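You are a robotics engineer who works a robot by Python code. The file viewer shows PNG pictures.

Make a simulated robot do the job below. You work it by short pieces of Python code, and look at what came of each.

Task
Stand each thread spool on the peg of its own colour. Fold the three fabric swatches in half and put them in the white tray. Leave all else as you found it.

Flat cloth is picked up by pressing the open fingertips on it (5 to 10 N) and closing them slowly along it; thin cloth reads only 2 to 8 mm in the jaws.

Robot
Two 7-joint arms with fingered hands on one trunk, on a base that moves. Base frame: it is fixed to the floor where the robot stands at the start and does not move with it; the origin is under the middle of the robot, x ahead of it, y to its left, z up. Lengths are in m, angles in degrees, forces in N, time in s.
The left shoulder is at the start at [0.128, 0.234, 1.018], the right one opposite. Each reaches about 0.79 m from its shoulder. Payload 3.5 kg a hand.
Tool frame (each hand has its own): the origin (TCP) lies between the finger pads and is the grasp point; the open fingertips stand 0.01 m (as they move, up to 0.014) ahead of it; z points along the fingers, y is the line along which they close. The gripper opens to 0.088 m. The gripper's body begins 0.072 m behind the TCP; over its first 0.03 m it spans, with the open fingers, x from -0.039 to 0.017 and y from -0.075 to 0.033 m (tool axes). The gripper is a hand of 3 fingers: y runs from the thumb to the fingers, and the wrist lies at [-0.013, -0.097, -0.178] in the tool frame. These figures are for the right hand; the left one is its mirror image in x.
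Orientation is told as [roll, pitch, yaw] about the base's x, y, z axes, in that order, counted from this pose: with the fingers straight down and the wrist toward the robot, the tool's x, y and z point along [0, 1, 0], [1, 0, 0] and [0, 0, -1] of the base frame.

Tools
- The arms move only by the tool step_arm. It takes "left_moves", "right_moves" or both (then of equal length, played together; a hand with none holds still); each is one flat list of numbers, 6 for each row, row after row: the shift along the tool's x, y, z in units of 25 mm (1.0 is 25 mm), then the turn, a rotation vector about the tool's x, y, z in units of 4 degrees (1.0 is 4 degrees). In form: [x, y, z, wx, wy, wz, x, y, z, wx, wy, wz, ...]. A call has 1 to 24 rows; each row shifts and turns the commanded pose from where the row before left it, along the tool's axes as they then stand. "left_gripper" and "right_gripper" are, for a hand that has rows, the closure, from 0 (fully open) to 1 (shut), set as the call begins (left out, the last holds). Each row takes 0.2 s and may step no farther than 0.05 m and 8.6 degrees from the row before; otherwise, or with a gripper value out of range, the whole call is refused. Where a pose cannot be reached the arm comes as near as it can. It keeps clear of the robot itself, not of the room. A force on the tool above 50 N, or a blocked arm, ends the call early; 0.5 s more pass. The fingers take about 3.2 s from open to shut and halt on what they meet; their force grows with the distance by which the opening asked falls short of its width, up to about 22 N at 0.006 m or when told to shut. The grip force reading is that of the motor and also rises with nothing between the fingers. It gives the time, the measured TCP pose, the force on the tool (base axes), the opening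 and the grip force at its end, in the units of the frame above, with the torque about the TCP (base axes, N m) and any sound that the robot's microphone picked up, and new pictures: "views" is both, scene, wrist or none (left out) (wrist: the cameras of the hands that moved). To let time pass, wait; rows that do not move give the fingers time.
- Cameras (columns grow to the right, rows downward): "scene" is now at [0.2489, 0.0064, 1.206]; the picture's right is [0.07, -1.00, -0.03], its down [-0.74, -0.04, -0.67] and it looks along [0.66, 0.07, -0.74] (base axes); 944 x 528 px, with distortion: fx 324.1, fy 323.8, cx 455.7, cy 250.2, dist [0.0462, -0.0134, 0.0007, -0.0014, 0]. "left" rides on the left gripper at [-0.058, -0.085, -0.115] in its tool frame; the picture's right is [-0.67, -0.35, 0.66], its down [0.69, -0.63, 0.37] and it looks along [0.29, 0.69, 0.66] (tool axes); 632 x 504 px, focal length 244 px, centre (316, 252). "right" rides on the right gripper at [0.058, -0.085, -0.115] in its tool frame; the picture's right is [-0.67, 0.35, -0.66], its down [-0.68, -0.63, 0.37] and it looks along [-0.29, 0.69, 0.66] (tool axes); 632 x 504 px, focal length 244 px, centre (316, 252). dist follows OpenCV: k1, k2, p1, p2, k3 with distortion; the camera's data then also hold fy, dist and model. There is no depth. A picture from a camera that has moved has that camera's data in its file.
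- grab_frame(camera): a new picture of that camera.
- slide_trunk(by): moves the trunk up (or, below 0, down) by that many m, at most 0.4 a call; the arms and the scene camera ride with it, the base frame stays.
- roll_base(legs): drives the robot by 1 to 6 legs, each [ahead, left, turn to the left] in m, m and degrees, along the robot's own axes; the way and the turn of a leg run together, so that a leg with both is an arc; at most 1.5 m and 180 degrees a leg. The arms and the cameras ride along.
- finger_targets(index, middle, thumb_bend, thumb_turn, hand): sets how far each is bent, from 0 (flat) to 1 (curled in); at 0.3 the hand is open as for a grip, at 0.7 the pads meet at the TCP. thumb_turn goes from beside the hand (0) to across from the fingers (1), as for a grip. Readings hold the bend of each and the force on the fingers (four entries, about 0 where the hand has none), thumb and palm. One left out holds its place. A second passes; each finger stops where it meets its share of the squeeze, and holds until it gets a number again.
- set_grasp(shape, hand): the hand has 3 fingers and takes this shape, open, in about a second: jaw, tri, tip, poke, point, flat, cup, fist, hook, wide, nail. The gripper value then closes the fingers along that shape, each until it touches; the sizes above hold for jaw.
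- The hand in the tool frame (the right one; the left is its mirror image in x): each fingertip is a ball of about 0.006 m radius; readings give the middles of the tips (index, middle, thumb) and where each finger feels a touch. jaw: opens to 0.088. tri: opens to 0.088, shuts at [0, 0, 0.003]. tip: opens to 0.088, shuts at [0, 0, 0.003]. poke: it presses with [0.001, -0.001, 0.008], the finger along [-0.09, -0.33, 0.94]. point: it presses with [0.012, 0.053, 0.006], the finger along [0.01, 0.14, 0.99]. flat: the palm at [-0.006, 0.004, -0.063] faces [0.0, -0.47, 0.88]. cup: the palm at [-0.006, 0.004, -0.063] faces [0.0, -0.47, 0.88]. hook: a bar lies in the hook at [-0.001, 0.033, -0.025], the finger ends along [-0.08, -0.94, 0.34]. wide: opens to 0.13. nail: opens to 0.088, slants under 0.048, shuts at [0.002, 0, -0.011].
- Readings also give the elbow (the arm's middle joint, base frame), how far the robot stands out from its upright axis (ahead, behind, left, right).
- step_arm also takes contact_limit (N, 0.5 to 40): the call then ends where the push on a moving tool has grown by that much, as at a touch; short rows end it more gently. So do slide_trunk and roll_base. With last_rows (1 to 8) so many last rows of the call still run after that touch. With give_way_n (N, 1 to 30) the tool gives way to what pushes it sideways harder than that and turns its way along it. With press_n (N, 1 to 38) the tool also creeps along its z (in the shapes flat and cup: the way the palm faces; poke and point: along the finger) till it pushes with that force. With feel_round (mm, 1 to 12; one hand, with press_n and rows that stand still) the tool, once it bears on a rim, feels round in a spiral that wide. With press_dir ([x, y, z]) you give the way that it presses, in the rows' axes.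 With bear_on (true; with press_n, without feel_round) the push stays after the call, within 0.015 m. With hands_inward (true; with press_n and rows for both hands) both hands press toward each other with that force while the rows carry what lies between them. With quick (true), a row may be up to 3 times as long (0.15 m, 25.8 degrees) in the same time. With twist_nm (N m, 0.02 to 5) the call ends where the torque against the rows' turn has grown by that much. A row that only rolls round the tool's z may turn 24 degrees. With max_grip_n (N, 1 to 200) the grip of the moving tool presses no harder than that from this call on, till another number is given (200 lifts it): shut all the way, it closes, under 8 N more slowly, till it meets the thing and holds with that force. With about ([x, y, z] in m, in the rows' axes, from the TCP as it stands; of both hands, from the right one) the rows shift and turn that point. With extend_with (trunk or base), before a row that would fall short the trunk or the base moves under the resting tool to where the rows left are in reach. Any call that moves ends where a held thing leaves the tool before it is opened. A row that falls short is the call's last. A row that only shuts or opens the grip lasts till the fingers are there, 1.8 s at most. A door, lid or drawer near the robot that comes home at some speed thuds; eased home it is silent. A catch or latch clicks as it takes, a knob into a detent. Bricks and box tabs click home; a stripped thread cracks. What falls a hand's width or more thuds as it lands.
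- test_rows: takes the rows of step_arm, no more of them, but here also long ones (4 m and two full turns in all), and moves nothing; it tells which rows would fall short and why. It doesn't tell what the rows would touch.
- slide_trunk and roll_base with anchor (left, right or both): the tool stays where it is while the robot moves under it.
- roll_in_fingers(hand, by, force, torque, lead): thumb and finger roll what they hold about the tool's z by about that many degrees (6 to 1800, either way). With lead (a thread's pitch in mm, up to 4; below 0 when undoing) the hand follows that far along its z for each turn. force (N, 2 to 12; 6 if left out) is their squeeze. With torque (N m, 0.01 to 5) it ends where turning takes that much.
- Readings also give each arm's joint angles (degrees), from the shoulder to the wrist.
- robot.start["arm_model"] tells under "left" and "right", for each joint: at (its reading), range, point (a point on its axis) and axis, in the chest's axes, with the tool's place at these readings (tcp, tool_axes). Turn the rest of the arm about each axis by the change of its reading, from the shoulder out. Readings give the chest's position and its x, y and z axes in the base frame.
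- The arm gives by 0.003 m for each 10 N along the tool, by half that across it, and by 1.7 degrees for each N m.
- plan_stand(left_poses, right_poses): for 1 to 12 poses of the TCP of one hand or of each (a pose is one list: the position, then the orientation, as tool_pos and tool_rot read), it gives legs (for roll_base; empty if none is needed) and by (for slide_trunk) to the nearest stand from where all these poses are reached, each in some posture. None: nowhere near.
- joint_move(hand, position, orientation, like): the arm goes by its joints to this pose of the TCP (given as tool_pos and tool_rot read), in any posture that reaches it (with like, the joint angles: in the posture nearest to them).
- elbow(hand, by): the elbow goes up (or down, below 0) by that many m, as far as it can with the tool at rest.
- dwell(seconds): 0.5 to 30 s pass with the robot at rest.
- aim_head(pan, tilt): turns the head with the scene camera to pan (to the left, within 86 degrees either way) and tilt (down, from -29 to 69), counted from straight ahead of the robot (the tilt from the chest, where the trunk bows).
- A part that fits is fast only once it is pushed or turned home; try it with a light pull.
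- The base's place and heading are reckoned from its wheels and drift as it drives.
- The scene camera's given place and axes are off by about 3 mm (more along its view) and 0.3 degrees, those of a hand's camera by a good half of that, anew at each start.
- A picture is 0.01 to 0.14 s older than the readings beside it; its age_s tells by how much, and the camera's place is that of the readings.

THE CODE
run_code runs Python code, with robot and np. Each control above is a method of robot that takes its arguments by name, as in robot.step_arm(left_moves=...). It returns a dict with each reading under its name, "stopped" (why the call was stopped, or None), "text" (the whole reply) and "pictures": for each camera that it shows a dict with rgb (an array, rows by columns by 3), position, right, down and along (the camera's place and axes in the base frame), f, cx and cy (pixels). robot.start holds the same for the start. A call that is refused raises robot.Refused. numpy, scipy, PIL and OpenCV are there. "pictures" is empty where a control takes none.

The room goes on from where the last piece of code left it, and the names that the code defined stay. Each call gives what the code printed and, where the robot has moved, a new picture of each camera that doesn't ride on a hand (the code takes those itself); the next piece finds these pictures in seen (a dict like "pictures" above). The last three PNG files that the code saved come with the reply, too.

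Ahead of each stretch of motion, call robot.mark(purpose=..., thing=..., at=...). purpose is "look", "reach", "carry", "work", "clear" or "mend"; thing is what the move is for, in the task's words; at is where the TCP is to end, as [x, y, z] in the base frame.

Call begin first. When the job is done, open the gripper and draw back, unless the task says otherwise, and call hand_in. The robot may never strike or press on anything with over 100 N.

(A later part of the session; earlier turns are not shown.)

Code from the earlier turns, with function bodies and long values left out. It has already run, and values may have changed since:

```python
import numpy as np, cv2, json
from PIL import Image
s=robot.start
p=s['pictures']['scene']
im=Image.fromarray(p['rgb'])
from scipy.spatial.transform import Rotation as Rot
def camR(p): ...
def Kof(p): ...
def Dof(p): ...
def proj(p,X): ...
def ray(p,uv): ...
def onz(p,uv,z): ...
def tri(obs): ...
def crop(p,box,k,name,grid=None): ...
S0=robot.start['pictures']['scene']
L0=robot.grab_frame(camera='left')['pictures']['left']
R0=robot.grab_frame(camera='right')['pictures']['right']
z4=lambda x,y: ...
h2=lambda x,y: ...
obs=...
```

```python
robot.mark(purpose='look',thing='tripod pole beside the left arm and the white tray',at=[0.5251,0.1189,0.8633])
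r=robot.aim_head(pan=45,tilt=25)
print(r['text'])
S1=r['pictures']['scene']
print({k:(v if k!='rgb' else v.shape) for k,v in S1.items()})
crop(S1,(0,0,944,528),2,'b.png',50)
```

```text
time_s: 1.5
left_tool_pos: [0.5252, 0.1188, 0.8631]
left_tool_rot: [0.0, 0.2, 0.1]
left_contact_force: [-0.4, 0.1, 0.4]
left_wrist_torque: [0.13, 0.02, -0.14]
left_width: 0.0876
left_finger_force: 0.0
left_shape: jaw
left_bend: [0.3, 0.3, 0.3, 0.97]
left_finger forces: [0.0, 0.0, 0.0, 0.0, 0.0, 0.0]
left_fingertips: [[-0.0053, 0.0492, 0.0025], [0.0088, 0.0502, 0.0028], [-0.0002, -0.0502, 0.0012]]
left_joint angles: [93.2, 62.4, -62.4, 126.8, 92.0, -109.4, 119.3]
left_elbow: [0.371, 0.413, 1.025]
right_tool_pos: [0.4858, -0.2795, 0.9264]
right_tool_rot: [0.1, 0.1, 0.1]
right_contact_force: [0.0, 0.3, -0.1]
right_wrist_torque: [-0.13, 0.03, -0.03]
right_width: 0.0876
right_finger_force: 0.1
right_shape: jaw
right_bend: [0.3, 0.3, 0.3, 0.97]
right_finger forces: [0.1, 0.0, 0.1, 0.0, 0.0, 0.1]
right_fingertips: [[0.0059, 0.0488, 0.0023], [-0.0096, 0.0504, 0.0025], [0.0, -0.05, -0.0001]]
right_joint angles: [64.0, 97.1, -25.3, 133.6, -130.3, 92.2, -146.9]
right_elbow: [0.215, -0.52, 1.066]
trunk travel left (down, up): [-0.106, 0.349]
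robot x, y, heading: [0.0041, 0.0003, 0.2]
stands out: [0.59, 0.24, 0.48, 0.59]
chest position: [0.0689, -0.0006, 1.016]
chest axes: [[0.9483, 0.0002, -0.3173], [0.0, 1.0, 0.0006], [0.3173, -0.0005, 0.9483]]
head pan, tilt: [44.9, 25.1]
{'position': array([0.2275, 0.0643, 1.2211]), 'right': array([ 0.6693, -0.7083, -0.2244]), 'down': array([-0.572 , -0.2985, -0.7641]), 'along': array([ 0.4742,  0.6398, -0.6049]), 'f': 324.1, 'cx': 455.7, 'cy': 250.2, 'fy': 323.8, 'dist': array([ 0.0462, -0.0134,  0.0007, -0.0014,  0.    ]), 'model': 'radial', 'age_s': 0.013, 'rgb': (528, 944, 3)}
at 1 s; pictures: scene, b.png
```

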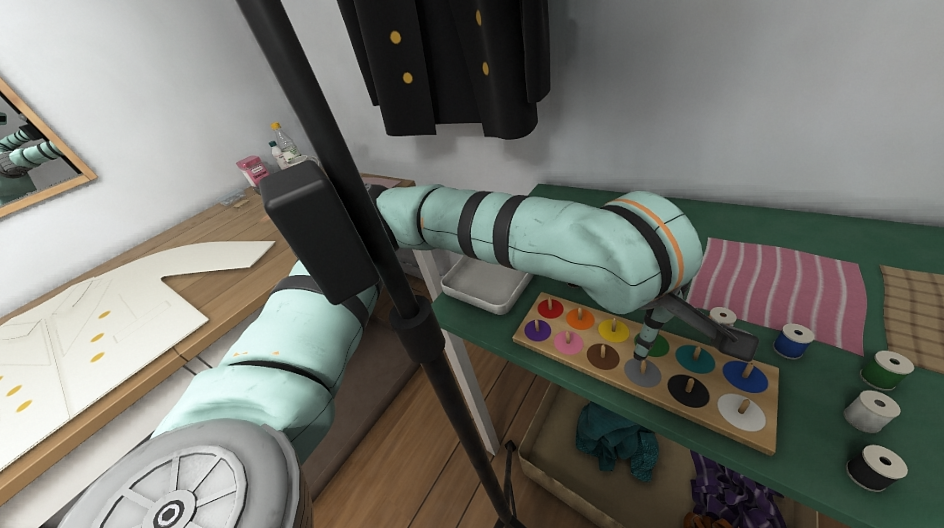

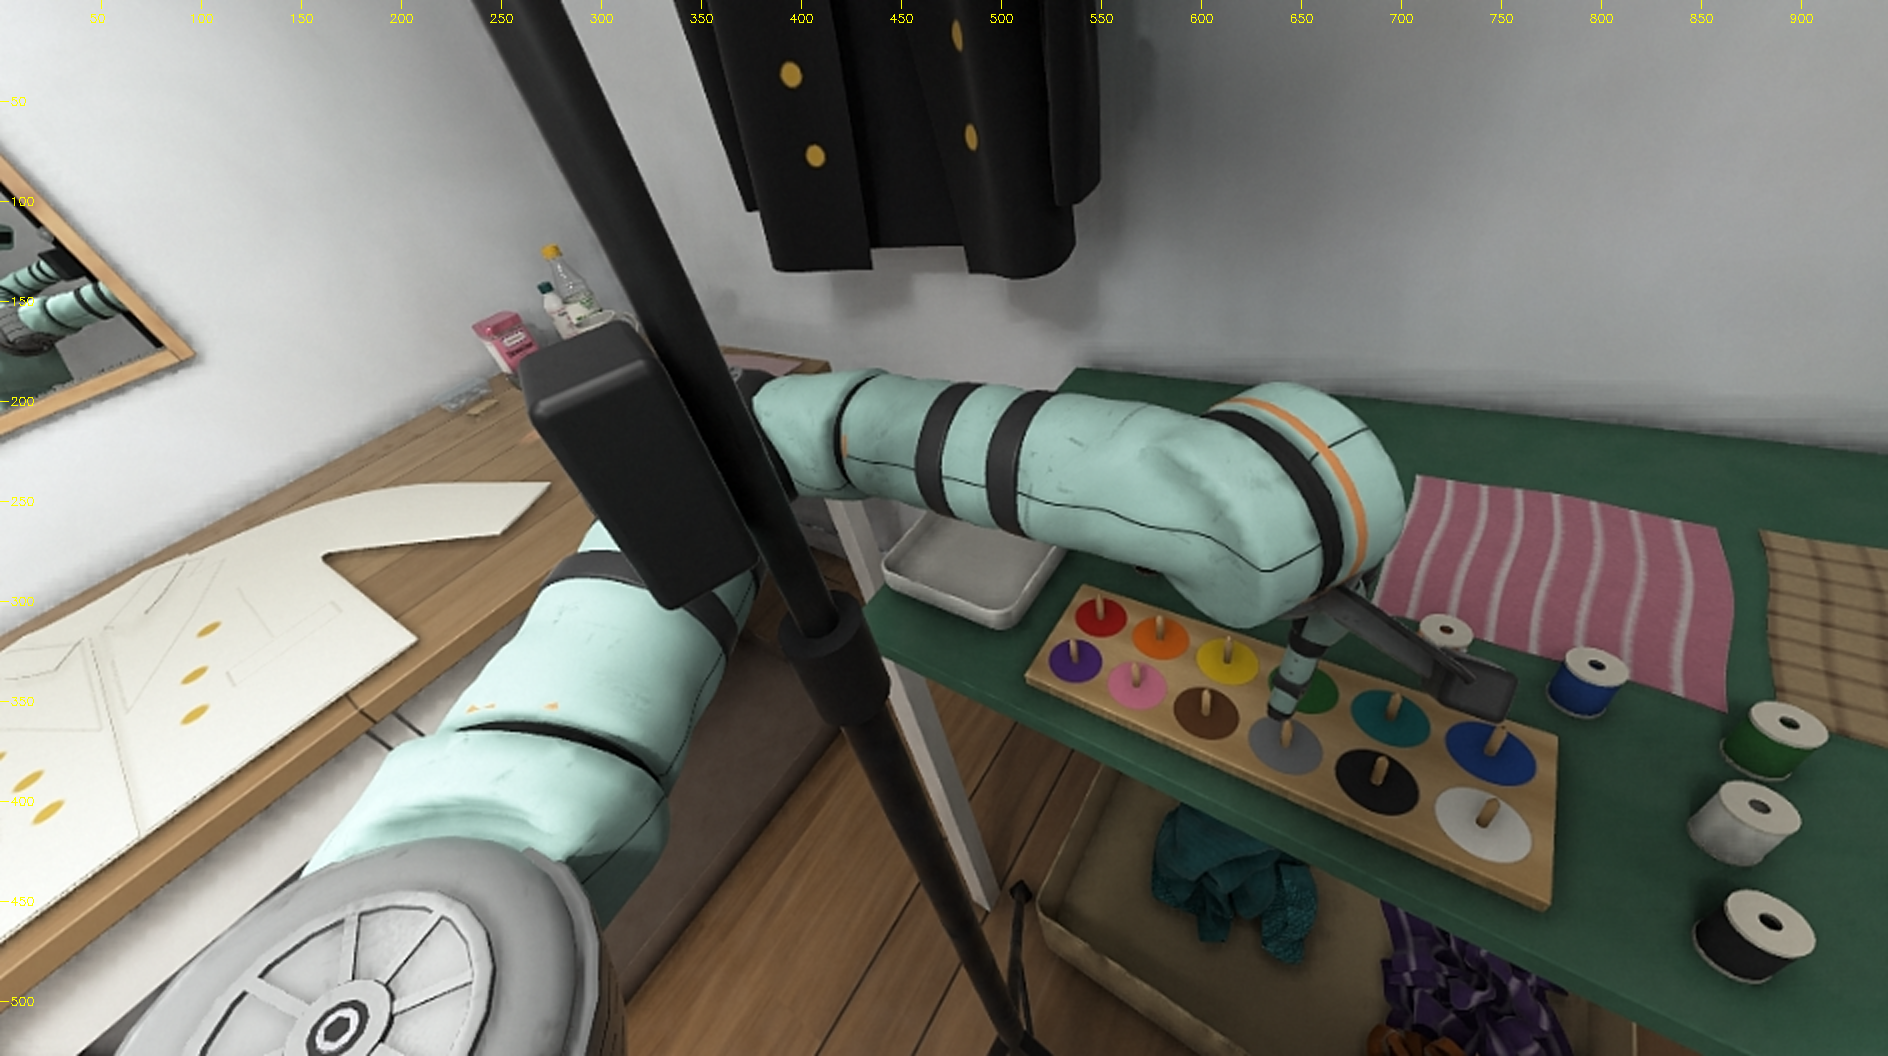

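```python
# pole axis from two views: points on centre line
def vline(obs):
    A=[];b=[]
    for p,uv in obs:
        d=ray(p,uv)[0]; n=np.array([-d[1],d[0]]); n/=np.linalg.norm(n); A.append(n); b.append(n@p['position'][:2])
    return np.linalg.lstsq(np.array(A),np.array(b),rcond=None)[0]
print('pole',vline([(S0,(130,416)),(S0,(250,463)),(S0,(80,393)),(S1,(258,0)),(S1,(330,145)),(S1,(417,330)),(S1,(470,440))]))
print('collar top',tri([(S0,(22,371)),(S1,(410,312))]))
print('hub',tri([(S0,(343,496)),(S1,(508,520))]))
for uv in [(237,0),(280,0),(315,155),(347,150),(261,185),(268,205),(310,161),(335,304),(378,283),(325,185)]:
    d=ray(S1,uv)[0]; h=np.hypot(d[0],d[1]); 
    print(uv,'bearing',np.degrees(np.arctan2(d[1],d[0])).round(1),[ (S1['position']+d/h*t).round(3) for t in (0.2,0.24)])
def RPY(r): 
    return Rot.from_euler('xyz',r,degrees=True).as_matrix()@np.array([[0,1,0],[1,0,0],[0,0,-1.]])
for pose in ([0.575,0.305,0.79,0,0,50],[0.575,0.305,0.79,0,0,0],[0.52,0.297,0.79,0,0,50],[0.708,-0.27,0.745,0,0,0],[0.65,0.22,0.745,0,0,45],[0.85,-0.27,0.725,0,0,0],[0.85,-0.27,0.725,0,0,90],[0.82,0.13,0.725,0,0,90],[0.9,0.03,0.725,0,0,0],[0.62,0.43,0.76,0,0,60]):
    print(pose,robot.plan_stand(right_poses=[pose])['text'])
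```

```text
pole [0.3067 0.2643]
collar top (array([0.2997, 0.2398, 1.0379]), [array([-1.6,  5.9]), array([ 1.6, -3.4])])
hub (array([0.303 , 0.2451, 0.4254]), [array([-0.1,  1.6]), array([ 0.5, -1.5])])
(237, 0) bearing 70.6 [array([0.294, 0.253, 1.237]), array([0.307, 0.291, 1.24 ])]
(280, 0) bearing 65.9 [array([0.309, 0.247, 1.234]), array([0.325, 0.283, 1.236])]
(315, 155) bearing 71.1 [array([0.292, 0.253, 1.168]), array([0.305, 0.291, 1.158])]
(347, 150) bearing 66.1 [array([0.308, 0.247, 1.165]), array([0.325, 0.284, 1.154])]
(261, 185) bearing 80.2 [array([0.261, 0.261, 1.164]), array([0.268, 0.301, 1.153])]
(268, 205) bearing 81.0 [array([0.259, 0.262, 1.153]), array([0.265, 0.301, 1.14 ])]
(310, 161) bearing 72.2 [array([0.289, 0.255, 1.166]), array([0.301, 0.293, 1.155])]
(335, 304) bearing 81.1 [array([0.258, 0.262, 1.071]), array([0.265, 0.301, 1.041])]
(378, 283) bearing 71.8 [array([0.29 , 0.254, 1.068]), array([0.303, 0.292, 1.037])]
(325, 185) bearing 71.9 [array([0.29 , 0.254, 1.151]), array([0.302, 0.292, 1.137])]
[0.575, 0.305, 0.79, 0, 0, 50] legs: [[0.075, -0.075, 0.0], [0.0, 0.0, 30.0]]
by: -0.1
[0.575, 0.305, 0.79, 0, 0, 0] legs: [[0.0, 0.0, 60.0]]
by: 0.0
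[0.52, 0.297, 0.79, 0, 0, 50] legs: [[0.0, 0.0, 15.0]]
by: -0.1
[0.708, -0.27, 0.745, 0, 0, 0] legs: []
by: -0.1
[0.65, 0.22, 0.745, 0, 0, 45] legs: [[0.0, 0.0, 15.0]]
by: -0.1
[0.85, -0.27, 0.725, 0, 0, 0] legs: [[0.075, -0.075, 0.0], [0.0, 0.0, 15.0]]
by: -0.1
[0.85, -0.27, 0.725, 0, 0, 90] legs: [[0.15, -0.15, 0.0], [0.0, 0.0, 30.0]]
by: -0.1
[0.82, 0.13, 0.725, 0, 0, 90] legs: [[0.15, -0.225, 0.0], [0.0, 0.0, 60.0]]
by: -0.1
[0.9, 0.03, 0.725, 0, 0, 0] legs: [[0.15, -0.15, 0.0], [0.0, 0.0, 30.0]]
by: -0.1
[0.62, 0.43, 0.76, 0, 0, 60] legs: [[0.0, 0.0, 60.0]]
by: 0.0
at 1 s; pictures: scene
```

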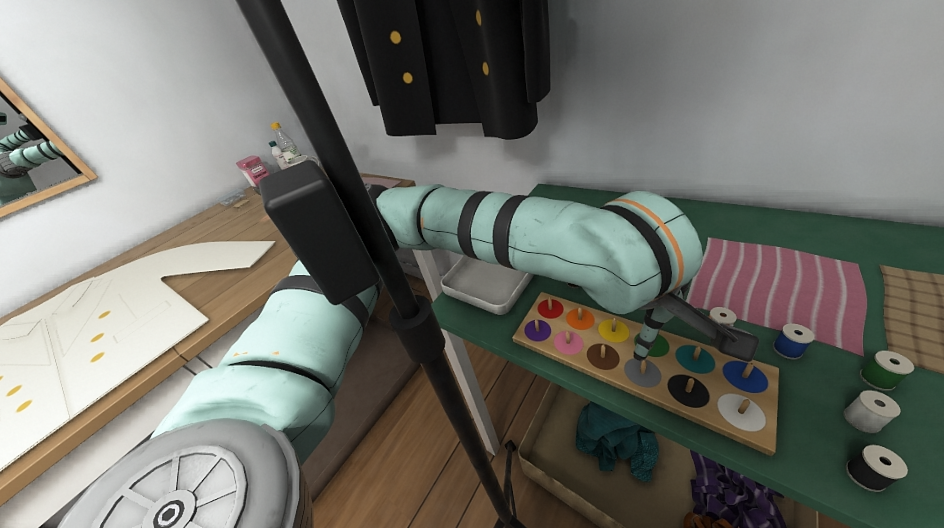

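```python
for pose in ([0.85,0.27,0.725,0,0,0],[0.9,-0.03,0.725,0,0,0],[0.9,0.25,0.725,0,0,0],[0.62,0.43,0.76,0,0,0],[0.575,-0.305,0.79,0,0,-50],[0.65,0.22,0.745,0,0,0],[0.80,0.25,0.725,0,0,0],[0.80,0.15,0.725,0,0,-60]):
    print('L',pose,robot.plan_stand(left_poses=[pose])['text'].replace('\n',' '))
def pose_of(r,h): return np.array(r[h+'_tool_pos'],float),RPY(r[h+'_tool_rot'])
def rows_between(p0,Ra,p1,Rb,n):
    rows=[];p=p0.copy();R=Ra.copy()
    rv=Rot.from_matrix(Ra.T@Rb).as_rotvec()
    for i in range(1,n+1):
        pn=p0+(p1-p0)*i/n; Rn=Ra@Rot.from_rotvec(rv*i/n).as_matrix()
        rows+=list(R.T@(pn-p)/0.025)+list(np.degrees(Rot.from_matrix(R.T@Rn).as_rotvec())/4)
        p,R=pn,Rn
    return [float(x) for x in rows]
last=r
p0,Ra=pose_of(last,'right')
for pose in ([0.575,0.305,0.79,0,0,50],[0.52,0.297,0.79,0,0,50],[0.708,-0.27,0.745,0,0,0],[0.65,0.22,0.745,0,0,45],[0.58,0.20,0.79,0,0,45],[0.80,-0.27,0.725,0,0,0]):
    t=robot.test_rows(right_moves=rows_between(p0,Ra,np.array(pose[:3]),RPY(pose[3:]),12))
    print(pose,t['text'])
```

```text
L [0.85, 0.27, 0.725, 0, 0, 0] legs: [[0.15, -0.15, 0.0], [0.0, 0.0, -30.0]] by: -0.1
L [0.9, -0.03, 0.725, 0, 0, 0] legs: [[0.225, -0.3, 0.0]] by: 0.0
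L [0.9, 0.25, 0.725, 0, 0, 0] legs: [[0.15, -0.15, 0.0], [0.0, 0.0, -30.0]] by: -0.1
L [0.62, 0.43, 0.76, 0, 0, 0] legs: [] by: 0.0
L [0.575, -0.305, 0.79, 0, 0, -50] legs: [[0.075, -0.075, 0.0]] by: -0.1
L [0.65, 0.22, 0.745, 0, 0, 0] legs: [] by: 0.0
L [0.8, 0.25, 0.725, 0, 0, 0] legs: [[0.075, -0.075, 0.0]] by: -0.1
L [0.8, 0.15, 0.725, 0, 0, -60] legs: [[0.225, -0.3, 0.0]] by: -0.1
[0.575, 0.305, 0.79, 0, 0, 50] right hand would fall short: row 8, 9, 10, 11, 12 (row 8: the arm would meet the other arm; short by 0.005 m and 0.0 degrees; no clear posture reaches the last pose from here; it does with the base 0.0 m ahead and 0.2 to the left; with extend_with the robot looks for a place from which the rows are in reach)
right fingertips at the last pose, as now bent (base frame): [[0.602, 0.346, 0.789], [0.613, 0.337, 0.788], [0.542, 0.267, 0.79]]
[0.52, 0.297, 0.79, 0, 0, 50] right hand would fall short: row 8, 9, 10, 11, 12 (row 8: the arm would meet the other arm; short by 0.043 m and 4.0 degrees; no clear posture reaches the last pose from here; it does with the base 0.1 m ahead and 0.0 to the left; it does with the tool turned by [23.0, -19.0, 0.0] degrees about the base axes; with extend_with the robot looks for a place from which the rows are in reach)
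right fingertips at the last pose, as now bent (base frame): [[0.547, 0.338, 0.789], [0.558, 0.33, 0.788], [0.487, 0.259, 0.79]]
[0.708, -0.27, 0.745, 0, 0, 0] every row is in reach
right fingertips at the last pose, as now bent (base frame): [[0.755, -0.265, 0.745], [0.756, -0.279, 0.744], [0.656, -0.27, 0.746]]
[0.65, 0.22, 0.745, 0, 0, 45] right hand would fall short: row 10, 11, 12 (row 10: the arm would meet the other arm; short by 0.012 m and 1.0 degrees; the last pose is in reach with the trunk moved by -0.05 m; with extend_with the robot looks for a place from which the rows are in reach)
right fingertips at the last pose, as now bent (base frame): [[0.68, 0.258, 0.744], [0.691, 0.249, 0.743], [0.614, 0.184, 0.745]]
[0.58, 0.2, 0.79, 0, 0, 45] right hand would fall short: row 11, 12 (row 11: the arm would meet the other arm; short by 0.04 m and 4.0 degrees; the last pose is in reach with the trunk moved by -0.1 m; with extend_with the robot looks for a place from which the rows are in reach)
right fingertips at the last pose, as now bent (base frame): [[0.61, 0.238, 0.789], [0.621, 0.229, 0.788], [0.544, 0.165, 0.79]]
[0.8, -0.27, 0.725, 0, 0, 0] right hand would fall short: row 12 (row 12: joint 7 at its end (1 is at the shoulder); short by 0.008 m and 0.0 degrees; another posture of the arm reaches the last pose; with extend_with the robot looks for a place from which the rows are in reach)
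right fingertips at the last pose, as now bent (base frame): [[0.848, -0.266, 0.725], [0.849, -0.28, 0.724], [0.749, -0.27, 0.726]]
at 1 s; pictures: scene
```

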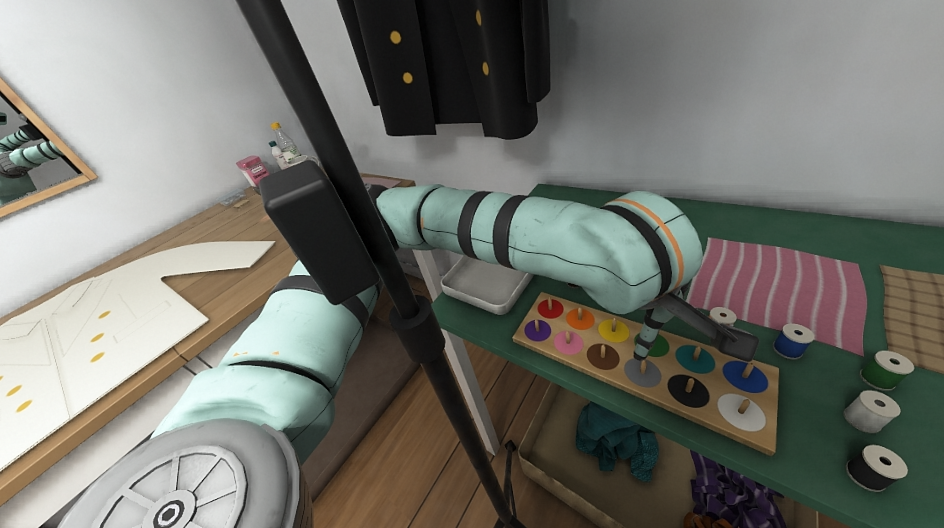

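```python
AM=robot.start['arm_model']
def orth(M):
    U,_,Vt=np.linalg.svd(np.array(M,float)); return U@Vt
def fk(h,q,chest=None):
    m=AM[h]; R=np.eye(3); t=np.zeros(3); pts=[]; axs=[]
    for i in range(7):
        a=np.array(m['axis'][i],float); a/=np.linalg.norm(a); p=np.array(m['point'][i])
        pts.append(R@p+t); axs.append(R@a)
        Ri=Rot.from_rotvec(a*np.radians(q[i]-m['at'][i])).as_matrix()
        t=t+R@(p-Ri@p); R=R@Ri
    P=R@np.array(m['tcp'])+t; Rt=R@orth(np.array(m['tool_axes']).T)
    pts=np.array(pts); axs=np.array(axs)
    if chest is not None:
        c,C=chest; P=c+C@P; Rt=C@Rt; pts=c+pts@C.T; axs=axs@C.T
    return P,Rt,pts,axs
def chest_of(r): return np.array(r['chest position'],float),orth(np.array(r['chest axes']).T)
ch0=chest_of(last)
for h in ('left','right'):
    P,Rt,pts,_=fk(h,last[h+'_joint angles'],ch0); print(P,Rt.round(2)); print(pts)
def chest_at(x,y,hd,ch=ch0,b0=(0.0041,0.0003,0.2)):
    Rz=Rot.from_euler('z',hd-b0[2],degrees=True).as_matrix()
    return np.array([x,y,0])+Rz@(ch[0]-np.array([b0[0],b0[1],0])),Rz@ch[1]
def ik(h,P,R,chest,q0,wreg=0.002,iters=80,wmid=0.0):
    lo,hi=np.array(AM[h]['range']).T; q=np.array(q0,float)
    for it in range(iters):
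        p,Rt,pts,axs=fk(h,q,chest)
        e=np.r_[P-p,0.2*Rot.from_matrix(R@Rt.T).as_rotvec()]
        J=np.r_[np.cross(axs,p-pts).T,0.2*axs.T]
        x=(q-(lo+hi)/2)/((hi-lo)/2)
        Ji=J.T@np.linalg.inv(J@J.T+1e-4*np.eye(6))
        dq=Ji@e-(np.eye(7)-Ji@J)@(wmid*x**5)
        n=np.abs(dq).max()
        if n>0.25: dq*=0.25/n
        q=np.clip(q+np.degrees(dq),lo+1,hi-1)
        if n<1e-4: break
    p,Rt,pts,axs=fk(h,q,chest)
    err=np.linalg.norm(np.r_[P-p,0.2*Rot.from_matrix(R@Rt.T).as_rotvec()])
    return q,err,np.minimum(q-lo,hi-q).min(),pts
qR=np.array(last['right_joint angles'])
tests={'redsp':[0.575,-0.31,0.748,0,0,40],'yelsp':[0.708,-0.27,0.748,0,0,40],'blacksp':[0.554,-0.088,0.748,0,0,50],'greysp':[0.65,0.29,0.748,0,0,50],'redpeg':[0.575,0.305,0.77,0,0,50],'purppeg':[0.52,0.297,0.77,0,0,50],'whitepeg':[0.55,0.02,0.77,0,0,50],
'brownL':[0.83,-0.11,0.725,0,0,97],'brownR':[0.85,-0.28,0.725,0,0,97],'pinkL':[0.8,0.11,0.725,0,0,97],'blueL':[0.78,0.32,0.725,0,0,97],'blueL7':[0.78,0.32,0.725,0,0,7],'tray':[0.6,0.45,0.76,0,0,97],'tray7':[0.6,0.45,0.76,0,0,7]}
for st in [(0.075,-0.075,30),(0.13,-0.15,45),(0.15,-0.15,60),(0.2,-0.22,60)]:
    ch=chest_at(*st); print(st,'shoulder',fk('right',qR,ch)[2][1])
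    for k,v in tests.items():
        q,err,mg,pts=ik('right',np.array(v[:3]),RPY(v[3:]),ch,qR,wmid=0.3)
        print('   ',k,q.round(0),round(err,3),round(mg),pts[3].round(2))
print(onz(S1,[(0,490),(150,385),(290,288)],0.73))
```

```text
[0.5213 0.119  0.8664] [[-0.  1.  0.]
 [ 1.  0. -0.]
 [-0.  0. -1.]]
[[0.1026 0.173  1.0049]
 [0.1278 0.2342 1.0178]
 [0.1951 0.2944 1.0191]
 [0.3714 0.4134 1.0246]
 [0.4078 0.325  1.0322]
 [0.4242 0.1316 1.0441]
 [0.4573 0.1317 1.0003]]
[ 0.4819 -0.2787  0.93  ] [[-0.  1.  0.]
 [ 1.  0.  0.]
 [ 0.  0. -1.]]
[[ 0.1026 -0.173   1.005 ]
 [ 0.1229 -0.2371  1.0095]
 [ 0.1426 -0.3241  1.0237]
 [ 0.2149 -0.5197  1.0657]
 [ 0.2847 -0.4569  1.0855]
 [ 0.3846 -0.2916  1.1075]
 [ 0.4178 -0.2915  1.0637]]
(0.075, -0.075, 30) shoulder [ 0.2961 -0.222   1.0095]
    redsp [  73.  135. -108.  135. -135.    3. -138.] 0.0 9 [ 0.36 -0.48  1.15]
    yelsp [  63.  116.  -82.  113.  -85.   14. -171.] 0.035 1 [ 0.45 -0.46  1.11]
    blacksp [  38.   95.  -41.  143. -157.   59. -133.] 0.016 1 [ 0.5  -0.44  1.02]
    greysp [ 114.   25. -109.   65. -113.   43. -132.] 0.0 38 [ 0.55 -0.05  1.05]
    redpeg [ 121.   23. -110.   76. -121.   49. -117.] 0.0 37 [ 0.53 -0.03  1.08]
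    purppeg [ 124.   22. -110.   86. -128.   54. -105.] 0.0 36 [ 0.52 -0.03  1.09]
    whitepeg [  95.   77.  -90.  139. -159.   70. -118.] 0.0 5 [ 0.58 -0.32  1.04]
    brownL [  80.   52.  -53.   11.  -84.   95. -171.] 0.486 1 [ 0.59 -0.23  0.95]
    brownR [  70.   64.  -48.    7.  -80.  111. -171.] 0.562 1 [ 0.58 -0.3   0.95]
    pinkL [  89.   34.  -57.   16.  -84.   76. -171.] 0.388 1 [ 0.58 -0.12  0.95]
    blueL [  92.   20.  -61.   24.  -83.   55. -170.] 0.314 2 [ 0.54 -0.06  0.94]
    blueL7 [ 102.    2. -102.    9. -115.   60. -130.] 0.057 7 [0.48 0.02 0.95]
    tray [ 104.   -4.  -70.   10.  -83.   52. -171.] 0.247 1 [0.45 0.04 0.97]
    tray7 [ 111.   -9.  -99.   21. -131.   78. -115.] 0.084 14 [0.42 0.06 0.98]
(0.13, -0.15, 45) shoulder [ 0.3816 -0.2347  1.0095]
    redsp [  86.  146. -135.  143. -153.   10. -139.] 0.061 1 [ 0.45 -0.5   1.13]
    yelsp [  84.  137. -115.  131. -142.   13. -128.] 0.0 10 [ 0.5  -0.48  1.13]
    blacksp [  12.  100.  -24.  143. -163.   75. -112.] 0.129 1 [ 0.62 -0.42  1.04]
    greysp [ 114.   37. -111.   77. -126.   51. -114.] 0.0 36 [ 0.62 -0.04  1.06]
    redpeg [ 120.   31. -111.   83. -128.   58. -106.] 0.0 36 [ 0.59 -0.02  1.09]
    purppeg [ 124.   27. -112.   90. -132.   62.  -97.] 0.0 32 [ 0.57 -0.01  1.1 ]
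    whitepeg [ 106.   77. -106.  143. -163.   84.  -98.] 0.045 1 [ 0.68 -0.25  1.08]
    brownL [  43.   76.  -25.   63.  -89.   79. -171.] 0.355 1 [ 0.65 -0.35  0.94]
    brownR [  48.   76.  -56.   14.  -57.  104. -171.] 0.553 1 [ 0.66 -0.34  0.94]
    pinkL [  76.   59.  -58.   59.  -89.   63. -171.] 0.261 1 [ 0.68 -0.21  0.95]
    blueL [  92.   28.  -63.   22.  -85.   57. -171.] 0.277 1 [ 0.61 -0.04  0.95]
    blueL7 [ 101.    9. -106.    8. -114.   68. -127.] 0.025 6 [0.53 0.03 0.95]
    tray [ 103.    5.  -74.   12.  -85.   51. -171.] 0.201 1 [0.5  0.05 0.97]
    tray7 [ 109.   -4.  -99.   18. -132.   85. -114.] 0.076 16 [0.46 0.06 0.98]
(0.15, -0.15, 60) shoulder [ 0.4149 -0.1667  1.0095]
    redsp [ -30.  125.  -86.  143.  -51.  -99. -158.] 0.013 1 [ 0.67 -0.26  1.13]
    yelsp [  77.  146. -131.  130. -121.   -5. -146.] 0.069 1 [ 0.55 -0.4   1.15]
    blacksp [ -65.  146.   19.  143. -163.  144.   41.] 0.546 1 [ 0.68 -0.11  1.08]
    greysp [ 109.   62. -107.  100. -143.   61. -105.] 0.0 21 [ 0.68 -0.03  1.07]
    redpeg [ 117.   54. -111.  104. -143.   69.  -97.] 0.0 21 [0.65 0.01 1.09]
    purppeg [ 121.   48. -113.  109. -144.   73.  -88.] 0.0 20 [0.63 0.04 1.11]
    whitepeg [  33.  102.  -38.  143. -163.   91. -102.] 0.151 1 [ 0.7  -0.27  1.05]
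    brownL [  53.  104.  -93.   65.   -7.   63. -171.] 0.499 1 [ 0.7  -0.27  1.05]
    brownR [ 169.  126. -146.    3. -163.  153.  -34.] 0.268 1 [ 0.67 -0.31  1.04]
    pinkL [  40.   82.  -30.   83.  -89.   56. -171.] 0.223 1 [ 0.71 -0.23  0.96]
    blueL [  83.   49.  -61.   35.  -89.   61. -171.] 0.249 1 [ 0.67 -0.    0.95]
    blueL7 [ 105.   45. -112.   57. -125.   72. -100.] 0.0 35 [0.64 0.04 1.03]
    tray [ 100.   34.  -85.   45.  -90.   48. -171.] 0.107 1 [0.6  0.08 0.99]
    tray7 [ 109.    9. -111.   21. -120.   88. -112.] 0.009 19 [0.48 0.13 0.99]
(0.2, -0.22, 60) shoulder [ 0.4649 -0.2367  1.0095]
    redsp [  90.  146. -146.  143. -163.   23. -138.] 0.137 1 [ 0.6  -0.48  1.12]
    yelsp [  90.  146. -134.  143. -162.   21. -124.] 0.071 1 [ 0.6  -0.48  1.12]
    blacksp [ 127.   69. -146.  143. -163.  107.  -53.] 0.23 1 [ 0.73 -0.14  1.13]
    greysp [ 114.   46. -111.   86. -135.   60. -103.] 0.0 29 [ 0.68 -0.03  1.07]
    redpeg [ 120.   38. -113.   88. -132.   66.  -98.] 0.0 32 [0.64 0.   1.09]
    purppeg [ 123.   32. -114.   91. -133.   70.  -91.] 0.0 31 [0.61 0.02 1.1 ]
    whitepeg [ 129.   63. -131.  143. -163.   92.  -66.] 0.085 1 [ 0.71 -0.1   1.14]
    brownL [  70.  109.  -96.   90.  -23.   39. -171.] 0.391 1 [ 0.74 -0.35  1.08]
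    brownR [ 162.  145. -146.   59.  -86.   93. -171.] 0.459 1 [ 0.68 -0.43  0.96]
    pinkL [  65.   82.  -61.   90.  -89.   43. -171.] 0.149 1 [ 0.77 -0.25  0.99]
    blueL [  91.   35.  -64.   19.  -88.   59. -171.] 0.252 1 [ 0.66 -0.01  0.96]
    blueL7 [ 103.   26. -110.   30. -119.   76. -112.] 0.0 28 [0.61 0.03 0.99]
    tray [ 102.   11.  -78.   10.  -86.   51. -171.] 0.167 1 [0.54 0.06 0.98]
    tray7 [ 108.    4. -102.   17. -130.   90. -110.] 0.066 15 [0.5  0.07 0.98]
[[-0.2579  0.8681  0.73  ]
 [-0.0252  0.8724  0.73  ]
 [ 0.2875  0.8799  0.73  ]]
at 1 s; pictures: none, as the robot has not moved
```

```python
import time
def rotm(a,t):
    x,y,z=a; c,s=np.cos(t),np.sin(t); C=1-c
    return np.array([[c+x*x*C,x*y*C-z*s,x*z*C+y*s],[y*x*C+z*s,c+y*y*C,y*z*C-x*s],[z*x*C-y*s,z*y*C+x*s,c+z*z*C]])
_M={h:dict(ax=[np.array(a)/np.linalg.norm(a) for a in AM[h]['axis']],pt=np.array(AM[h]['point']),at=np.array(AM[h]['at']),tcp=np.array(AM[h]['tcp']),Rt=orth(np.array(AM[h]['tool_axes']).T)) for h in AM}
def fk(h,q,chest=None):
    m=_M[h]; 
    if chest is None: R=np.eye(3); t=np.zeros(3)
    else: t,R=chest
    pts=np.empty((7,3)); axs=np.empty((7,3)); d=np.radians(np.array(q)-m['at'])
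    for i in range(7):
        a=m['ax'][i]; p=m['pt'][i]
        pts[i]=R@p+t; axs[i]=R@a
        R=R@rotm(a,d[i]); t=pts[i]-R@p
    return R@m['tcp']+t,R@m['Rt'],pts,axs
rng=np.random.default_rng(0)
def allik(h,P,R,ch,n=14):
    lo,hi=np.array(AM[h]['range']).T; out=[]
    for i in range(n):
        q0=np.r_[rng.uniform(30,110),rng.uniform(30,100),rng.uniform(-100,0),rng.uniform(50,120),rng.uniform(-150,150,3)]
        q,err,mg,pts=ik(h,P,R,ch,q0,wmid=0.3,iters=50)
        if err<0.002 and not any(np.abs(q[4:]-o[0][4:]).max()<40 for o in out): out.append((q,mg,pts[3]))
    return out
t0=time.time()
ch=chest_at(0.13,-0.15,45)
for k in ['yelsp','blacksp','whitepeg','redpeg','brownL','brownR','pinkL','blueL','tray']:
    v=tests[k]; print(k)
    for q,mg,e in allik('right',np.array(v[:3]),RPY(v[3:]),ch): print('    ',q.round(0),round(mg),e.round(2))
print(time.time()-t0)
```

```text
yelsp
     [ 19. 136. -68. 131. 113.  24. -10.] 11 [ 0.56 -0.39  1.2 ]
     [ -59.   73.   47.  128. -127.   37. -162.] 7 [ 0.47 -0.54  1.04]
     [ -16.   37.   48.  130. -148.   94.  149.] 14 [ 0.42 -0.48  0.82]
     [ -12.  145.  -50.  130.  -56.  -43. -156.] 2 [ 0.59 -0.31  1.21]
     [  68.  134. -104.  132.    6.   -9.  100.] 12 [ 0.52 -0.46  1.16]
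     [-17.  38.  48. 130.  88. -93.  26.] 14 [ 0.42 -0.49  0.82]
blacksp
whitepeg
redpeg
     [100.  33. -81.  83.  74. -81.  99.] 56 [ 0.62 -0.04  0.99]
     [  72.   14.  -34.   82.  161.  108. -170.] 2 [ 0.55 -0.05  0.85]
     [ 120.   31. -111.   83. -128.   58. -106.] 36 [ 0.59 -0.02  1.09]
     [ 64. -18.   5.  81. 124. 106. 157.] 5 [ 0.41 -0.01  0.81]
brownL
     [ 28.  63.   7.  79. 119. -94. -30.] 45 [ 0.62 -0.37  0.87]
     [ 39.  88. -36.  79. -70.  62.  96.] 59 [ 0.64 -0.38  0.99]
brownR
     [  14.   65.   28.   65.  130. -112.  -44.] 34 [ 0.59 -0.42  0.88]
     [  6.  88.  -5.  64. -69.  82.  66.] 59 [ 0.61 -0.44  0.98]
pinkL
     [ 58.  43. -10.  67.  96. -92. -17.] 65 [ 0.64 -0.2   0.85]
     [ 93.  67. -94.  69. -56.  44. 115.] 53 [ 0.68 -0.21  1.02]
     [ 117.   55. -146.   68. -149.  -38.  -84.] 1 [ 0.67 -0.14  1.08]
blueL
tray
1.9665346145629883
at 1 s; pictures: none, as the robot has not moved
```

```python
POLE=np.array([0.302,0.25])
def pole_clear(pts,P):
    segs=[(pts[1],pts[3]),(pts[3],pts[5]),(pts[5],P)]; out=[]
    for a,b in segs:
        s=np.linspace(0,1,30)[:,None]; X=a+(b-a)*s
        out.append(np.linalg.norm(X[:,:2]-POLE,axis=1).min())
    return np.round(out,3)
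def path_rows(p0,Ra,poses):
    rows=[];p=np.array(p0,float);R=Ra
    for pn,Rn in poses:
        rows+=list(R.T@(np.array(pn)-p)/0.025)+list(np.degrees(Rot.from_matrix(R.T@Rn).as_rotvec())/4)
        p,R=np.array(pn),Rn
    return [float(x) for x in rows]
pl,Rl=pose_of(last,'left')
sh=np.array([0.128,0.234])
poses=[]
N=14
for i in range(1,N+1):
    s=i/N; s=0.5*s+0.5*(3*s*s-2*s**3)
    b=np.radians(-18.5+(46+18.5)*s); rad=0.317+0.02*np.sin(np.pi*s)+0.01*s; yaw=0.1+45*s
    w=sh+rad*np.array([np.cos(b),np.sin(b)])
    R=RPY([0,0,yaw]); off=R@np.array([0.013,-0.097,-0.178])
    poses.append((np.array([w[0]-off[0],w[1]-off[1],0.8631+0.02*s]),R))
q=np.array(last['left_joint angles'])
for P,R in poses:
    q,err,mg,pts=ik('left',P,R,ch0,q)
    print(P,q.round(0),round(err,4),pts[3].round(2),pole_clear(pts,P))
Lrows=path_rows(pl,Rl,poses)
print(np.array(Lrows).reshape(-1,6).round(2))
print(robot.test_rows(left_moves=Lrows)['text'])
ch=chest_at(0.0,-0.01,26)
for k,v in {'redsp':[0.575,-0.31,0.748,0,0,0],'redsp':[0.575,-0.31,0.748,0,0,15],'yelsp':[0.708,-0.27,0.748,0,0,15],'blacksp':[0.554,-0.088,0.748,0,0,50],'tealsp':[0.593,-0.169,0.748,0,0,40],'greysp':[0.66,0.21,0.748,0,0,50],'brownsp':[0.65,0.29,0.748,0,0,50],'redpeg':[0.575,0.305,0.77,0,0,52],'purppeg':[0.52,0.297,0.77,0,0,52],'whitepeg':[0.55,0.02,0.77,0,0,52]}.items():
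    print(k)
    for q0 in (qR,[60,60,-40,100,90,-80,50]):
        q,err,mg,pts=ik('right',np.array(v[:3]),RPY(v[3:]),ch,q0,wmid=0.3)
        print('   ',q.round(0),round(err,3),round(mg),pts[3].round(2))
```

```text
[0.5335 0.1377 0.864 ] [  91.   65.  -61.  125.   91. -108.  117.] 0.0 [0.36 0.42 1.02] [0.097 0.104 0.169]
[0.5426 0.1608 0.8651] [  90.   68.  -60.  124.   91. -106.  115.] 0.0 [0.35 0.44 1.02] [0.105 0.108 0.166]
[0.5515 0.1894 0.8664] [  88.   71.  -59.  123.   90. -104.  112.] 0.0 [0.34 0.45 1.03] [0.115 0.114 0.163]
[0.5585 0.2229 0.8679] [  86.   76.  -58.  122.   90. -102.  110.] 0.0 [0.32 0.47 1.03] [0.125 0.122 0.162]
[0.5621 0.2603 0.8696] [ 84.  81. -56. 121.  90. -99. 108.] 0.0 [0.3  0.48 1.04] [0.135 0.132 0.163]
[0.5611 0.3001 0.8713] [ 81.  86. -55. 120.  90. -96. 105.] 0.0 [0.28 0.5  1.05] [0.145 0.143 0.166]
[0.5547 0.3406 0.8731] [ 78.  92. -54. 119.  90. -92. 103.] 0.0 [0.25 0.51 1.06] [0.155 0.155 0.171]
[0.5431 0.3799 0.8749] [ 75.  98. -54. 119.  90. -87. 101.] 0.0 [0.22 0.52 1.07] [0.163 0.167 0.178]
[0.5268 0.4165 0.8766] [ 72. 105. -54. 120.  90. -82.  99.] 0.0 [0.19 0.52 1.09] [0.17  0.179 0.186]
[0.5074 0.449  0.8783] [ 70. 112. -55. 120.  90. -77.  98.] 0.0 [0.16 0.52 1.11] [0.174 0.19  0.195]
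[0.4865 0.4766 0.8798] [ 68. 118. -57. 121.  90. -71.  96.] 0.0 [0.14 0.52 1.13] [0.177 0.2   0.204]
[0.466  0.4991 0.8811] [ 67. 123. -60. 122.  90. -67.  95.] 0.0 [0.12 0.51 1.14] [0.179 0.209 0.212]
[0.4476 0.5164 0.8822] [ 67. 127. -62. 122.  90. -63.  94.] 0.0 [0.1  0.5  1.15] [0.179 0.217 0.22 ]
[0.4328 0.5288 0.8831] [ 66. 130. -64. 123.  90. -61.  94.] 0.0 [0.09 0.5  1.16] [0.179 0.223 0.226]
[[ 0.75  0.33 -0.04 -0.05 -0.   -0.48]
 [ 0.91  0.4  -0.04  0.    0.   -0.63]
 [ 1.11  0.44 -0.05  0.    0.   -0.75]
 [ 1.29  0.45 -0.06  0.    0.   -0.85]
 [ 1.44  0.43 -0.07  0.    0.   -0.93]
 [ 1.55  0.36 -0.07  0.    0.   -0.98]
 [ 1.62  0.28 -0.07  0.    0.   -1.  ]
 [ 1.63  0.17 -0.07  0.    0.   -1.  ]
 [ 1.6   0.07 -0.07  0.    0.   -0.98]
 [ 1.51 -0.01 -0.07  0.    0.   -0.93]
 [ 1.38 -0.07 -0.06  0.    0.   -0.85]
 [ 1.21 -0.1  -0.05  0.    0.   -0.75]
 [ 1.01 -0.11 -0.04  0.    0.   -0.63]
 [ 0.76 -0.09 -0.03  0.    0.   -0.48]]
every row is in reach
left fingertips at the last pose, as now bent (base frame): [[0.47, 0.56, 0.882], [0.46, 0.571, 0.881], [0.396, 0.494, 0.883]]
redsp
    [  73.  126. -100.  122. -140.   16. -117.] 0.0 21 [ 0.3  -0.43  1.13]
    [ 54. 126. -85. 122.  30. -12.  91.] 0.0 21 [ 0.31 -0.42  1.15]
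yelsp
    [  59.  105.  -71.   96. -107.   28. -153.] 0.0 19 [ 0.39 -0.41  1.07]
    [ 14.  95. -14.  93.  87. -43.  39.] 0.0 51 [ 0.37 -0.43  1.02]
blacksp
    [  64.  103.  -70.  130. -133.   35. -145.] 0.0 14 [ 0.4  -0.4   1.06]
    [ 20.  90. -17. 127.  75. -51.  43.] 0.0 17 [ 0.38 -0.42  0.99]
tealsp
    [  17.  111.  -29.  120. -119.   23. -148.] 0.0 24 [ 0.37 -0.41  1.09]
    [  5. 111. -17. 119.  73. -23.  43.] 0.0 25 [ 0.37 -0.41  1.09]
greysp
    [ 111.   44. -109.   75. -108.   34. -144.] 0.0 28 [ 0.51 -0.11  1.06]
    [ 77.  37. -48.  75.  71. -73.  45.] 0.0 60 [ 0.49 -0.14  0.91]
brownsp
    [ 110.   29. -105.   57. -102.   39. -153.] 0.0 19 [ 0.49 -0.04  1.03]
    [ 86.  23. -50.  56.  67. -70.  43.] 0.0 46 [ 0.48 -0.05  0.92]
redpeg
    [ 118.   30. -109.   74. -114.   42. -132.] 0.0 38 [ 0.48 -0.04  1.07]
    [ 87.  26. -57.  74.  69. -78.  60.] 0.0 49 [ 0.48 -0.06  0.93]
purppeg
    [ 120.   31. -109.   87. -126.   47. -117.] 0.0 38 [ 0.48 -0.04  1.09]
    [ 87.  29. -62.  87.  69. -84.  74.] 0.0 52 [ 0.49 -0.07  0.93]
whitepeg
    [  95.   85.  -93.  127. -141.   48. -135.] 0.0 17 [ 0.47 -0.33  1.06]
    [ 52.  74. -38. 126.  75. -73.  59.] 0.0 18 [ 0.45 -0.35  0.94]
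at 1 s; pictures: scene
```

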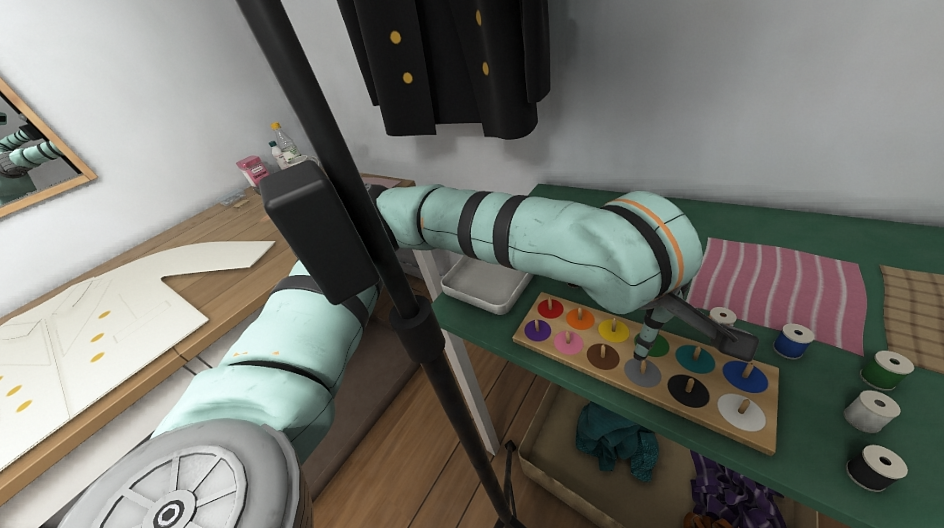

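```python
robot.mark(purpose='clear',thing='left arm out of the way of the peg board and the tripod pole',at=[float(x) for x in poses[-1][0]])
r=robot.step_arm(left_moves=Lrows,views='both'); last=r
print(r['text'])
S2=r['pictures']['scene']; L2=r['pictures']['left']
crop(S2,(400,150,944,528),3,'a.png',50)
crop(L2,(0,0,632,504),2,'b.png',50)
```

```text
time_s: 5.2
left_tool_pos: [0.4318, 0.5295, 0.884]
left_tool_rot: [-0.2, 0.1, 44.9]
left_contact_force: [1.1, 0.8, 1.0]
left_wrist_torque: [-0.04, 0.24, -0.22]
left_width: 0.0876
left_finger_force: 0.0
left_shape: jaw
left_bend: [0.3, 0.3, 0.3, 0.97]
left_finger forces: [0.0, 0.0, 0.0, 0.0, 0.0, 0.0]
left_fingertips: [[-0.0053, 0.0492, 0.0025], [0.0088, 0.0502, 0.0028], [-0.0002, -0.0502, 0.0012]]
left_joint angles: [68.4, 131.1, -65.7, 123.2, 90.3, -60.7, 92.8]
left_elbow: [0.081, 0.496, 1.162]
right_tool_pos: [0.4857, -0.2788, 0.9268]
right_tool_rot: [0.0, 0.1, 0.0]
right_contact_force: [-0.1, -0.9, -1.1]
right_wrist_torque: [0.0, -0.17, 0.11]
right_width: 0.0876
right_finger_force: 0.1
right_shape: jaw
right_bend: [0.3, 0.3, 0.3, 0.97]
right_finger forces: [0.0, 0.0, 0.0, 0.0, 0.1, 0.1]
right_fingertips: [[0.0059, 0.0488, 0.0023], [-0.0096, 0.0504, 0.0025], [0.0, -0.05, -0.0001]]
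right_joint angles: [63.9, 96.9, -25.6, 133.4, -130.6, 92.2, -147.0]
right_elbow: [0.215, -0.52, 1.066]
left joints allow a turn about the tool's z of: [100.0, -50.0]
trunk travel left (down, up): [-0.106, 0.349]
robot x, y, heading: [0.0041, 0.0003, 0.2]
stands out: [0.55, 0.24, 0.59, 0.59]
chest position: [0.0675, 0.0004, 1.0169]
chest axes: [[0.9491, -0.0001, -0.3151], [0.0, 1.0, -0.0003], [0.3151, 0.0003, 0.9491]]
head pan, tilt: [44.9, 25.1]
at 5 s; pictures: scene, a.png, b.png
```

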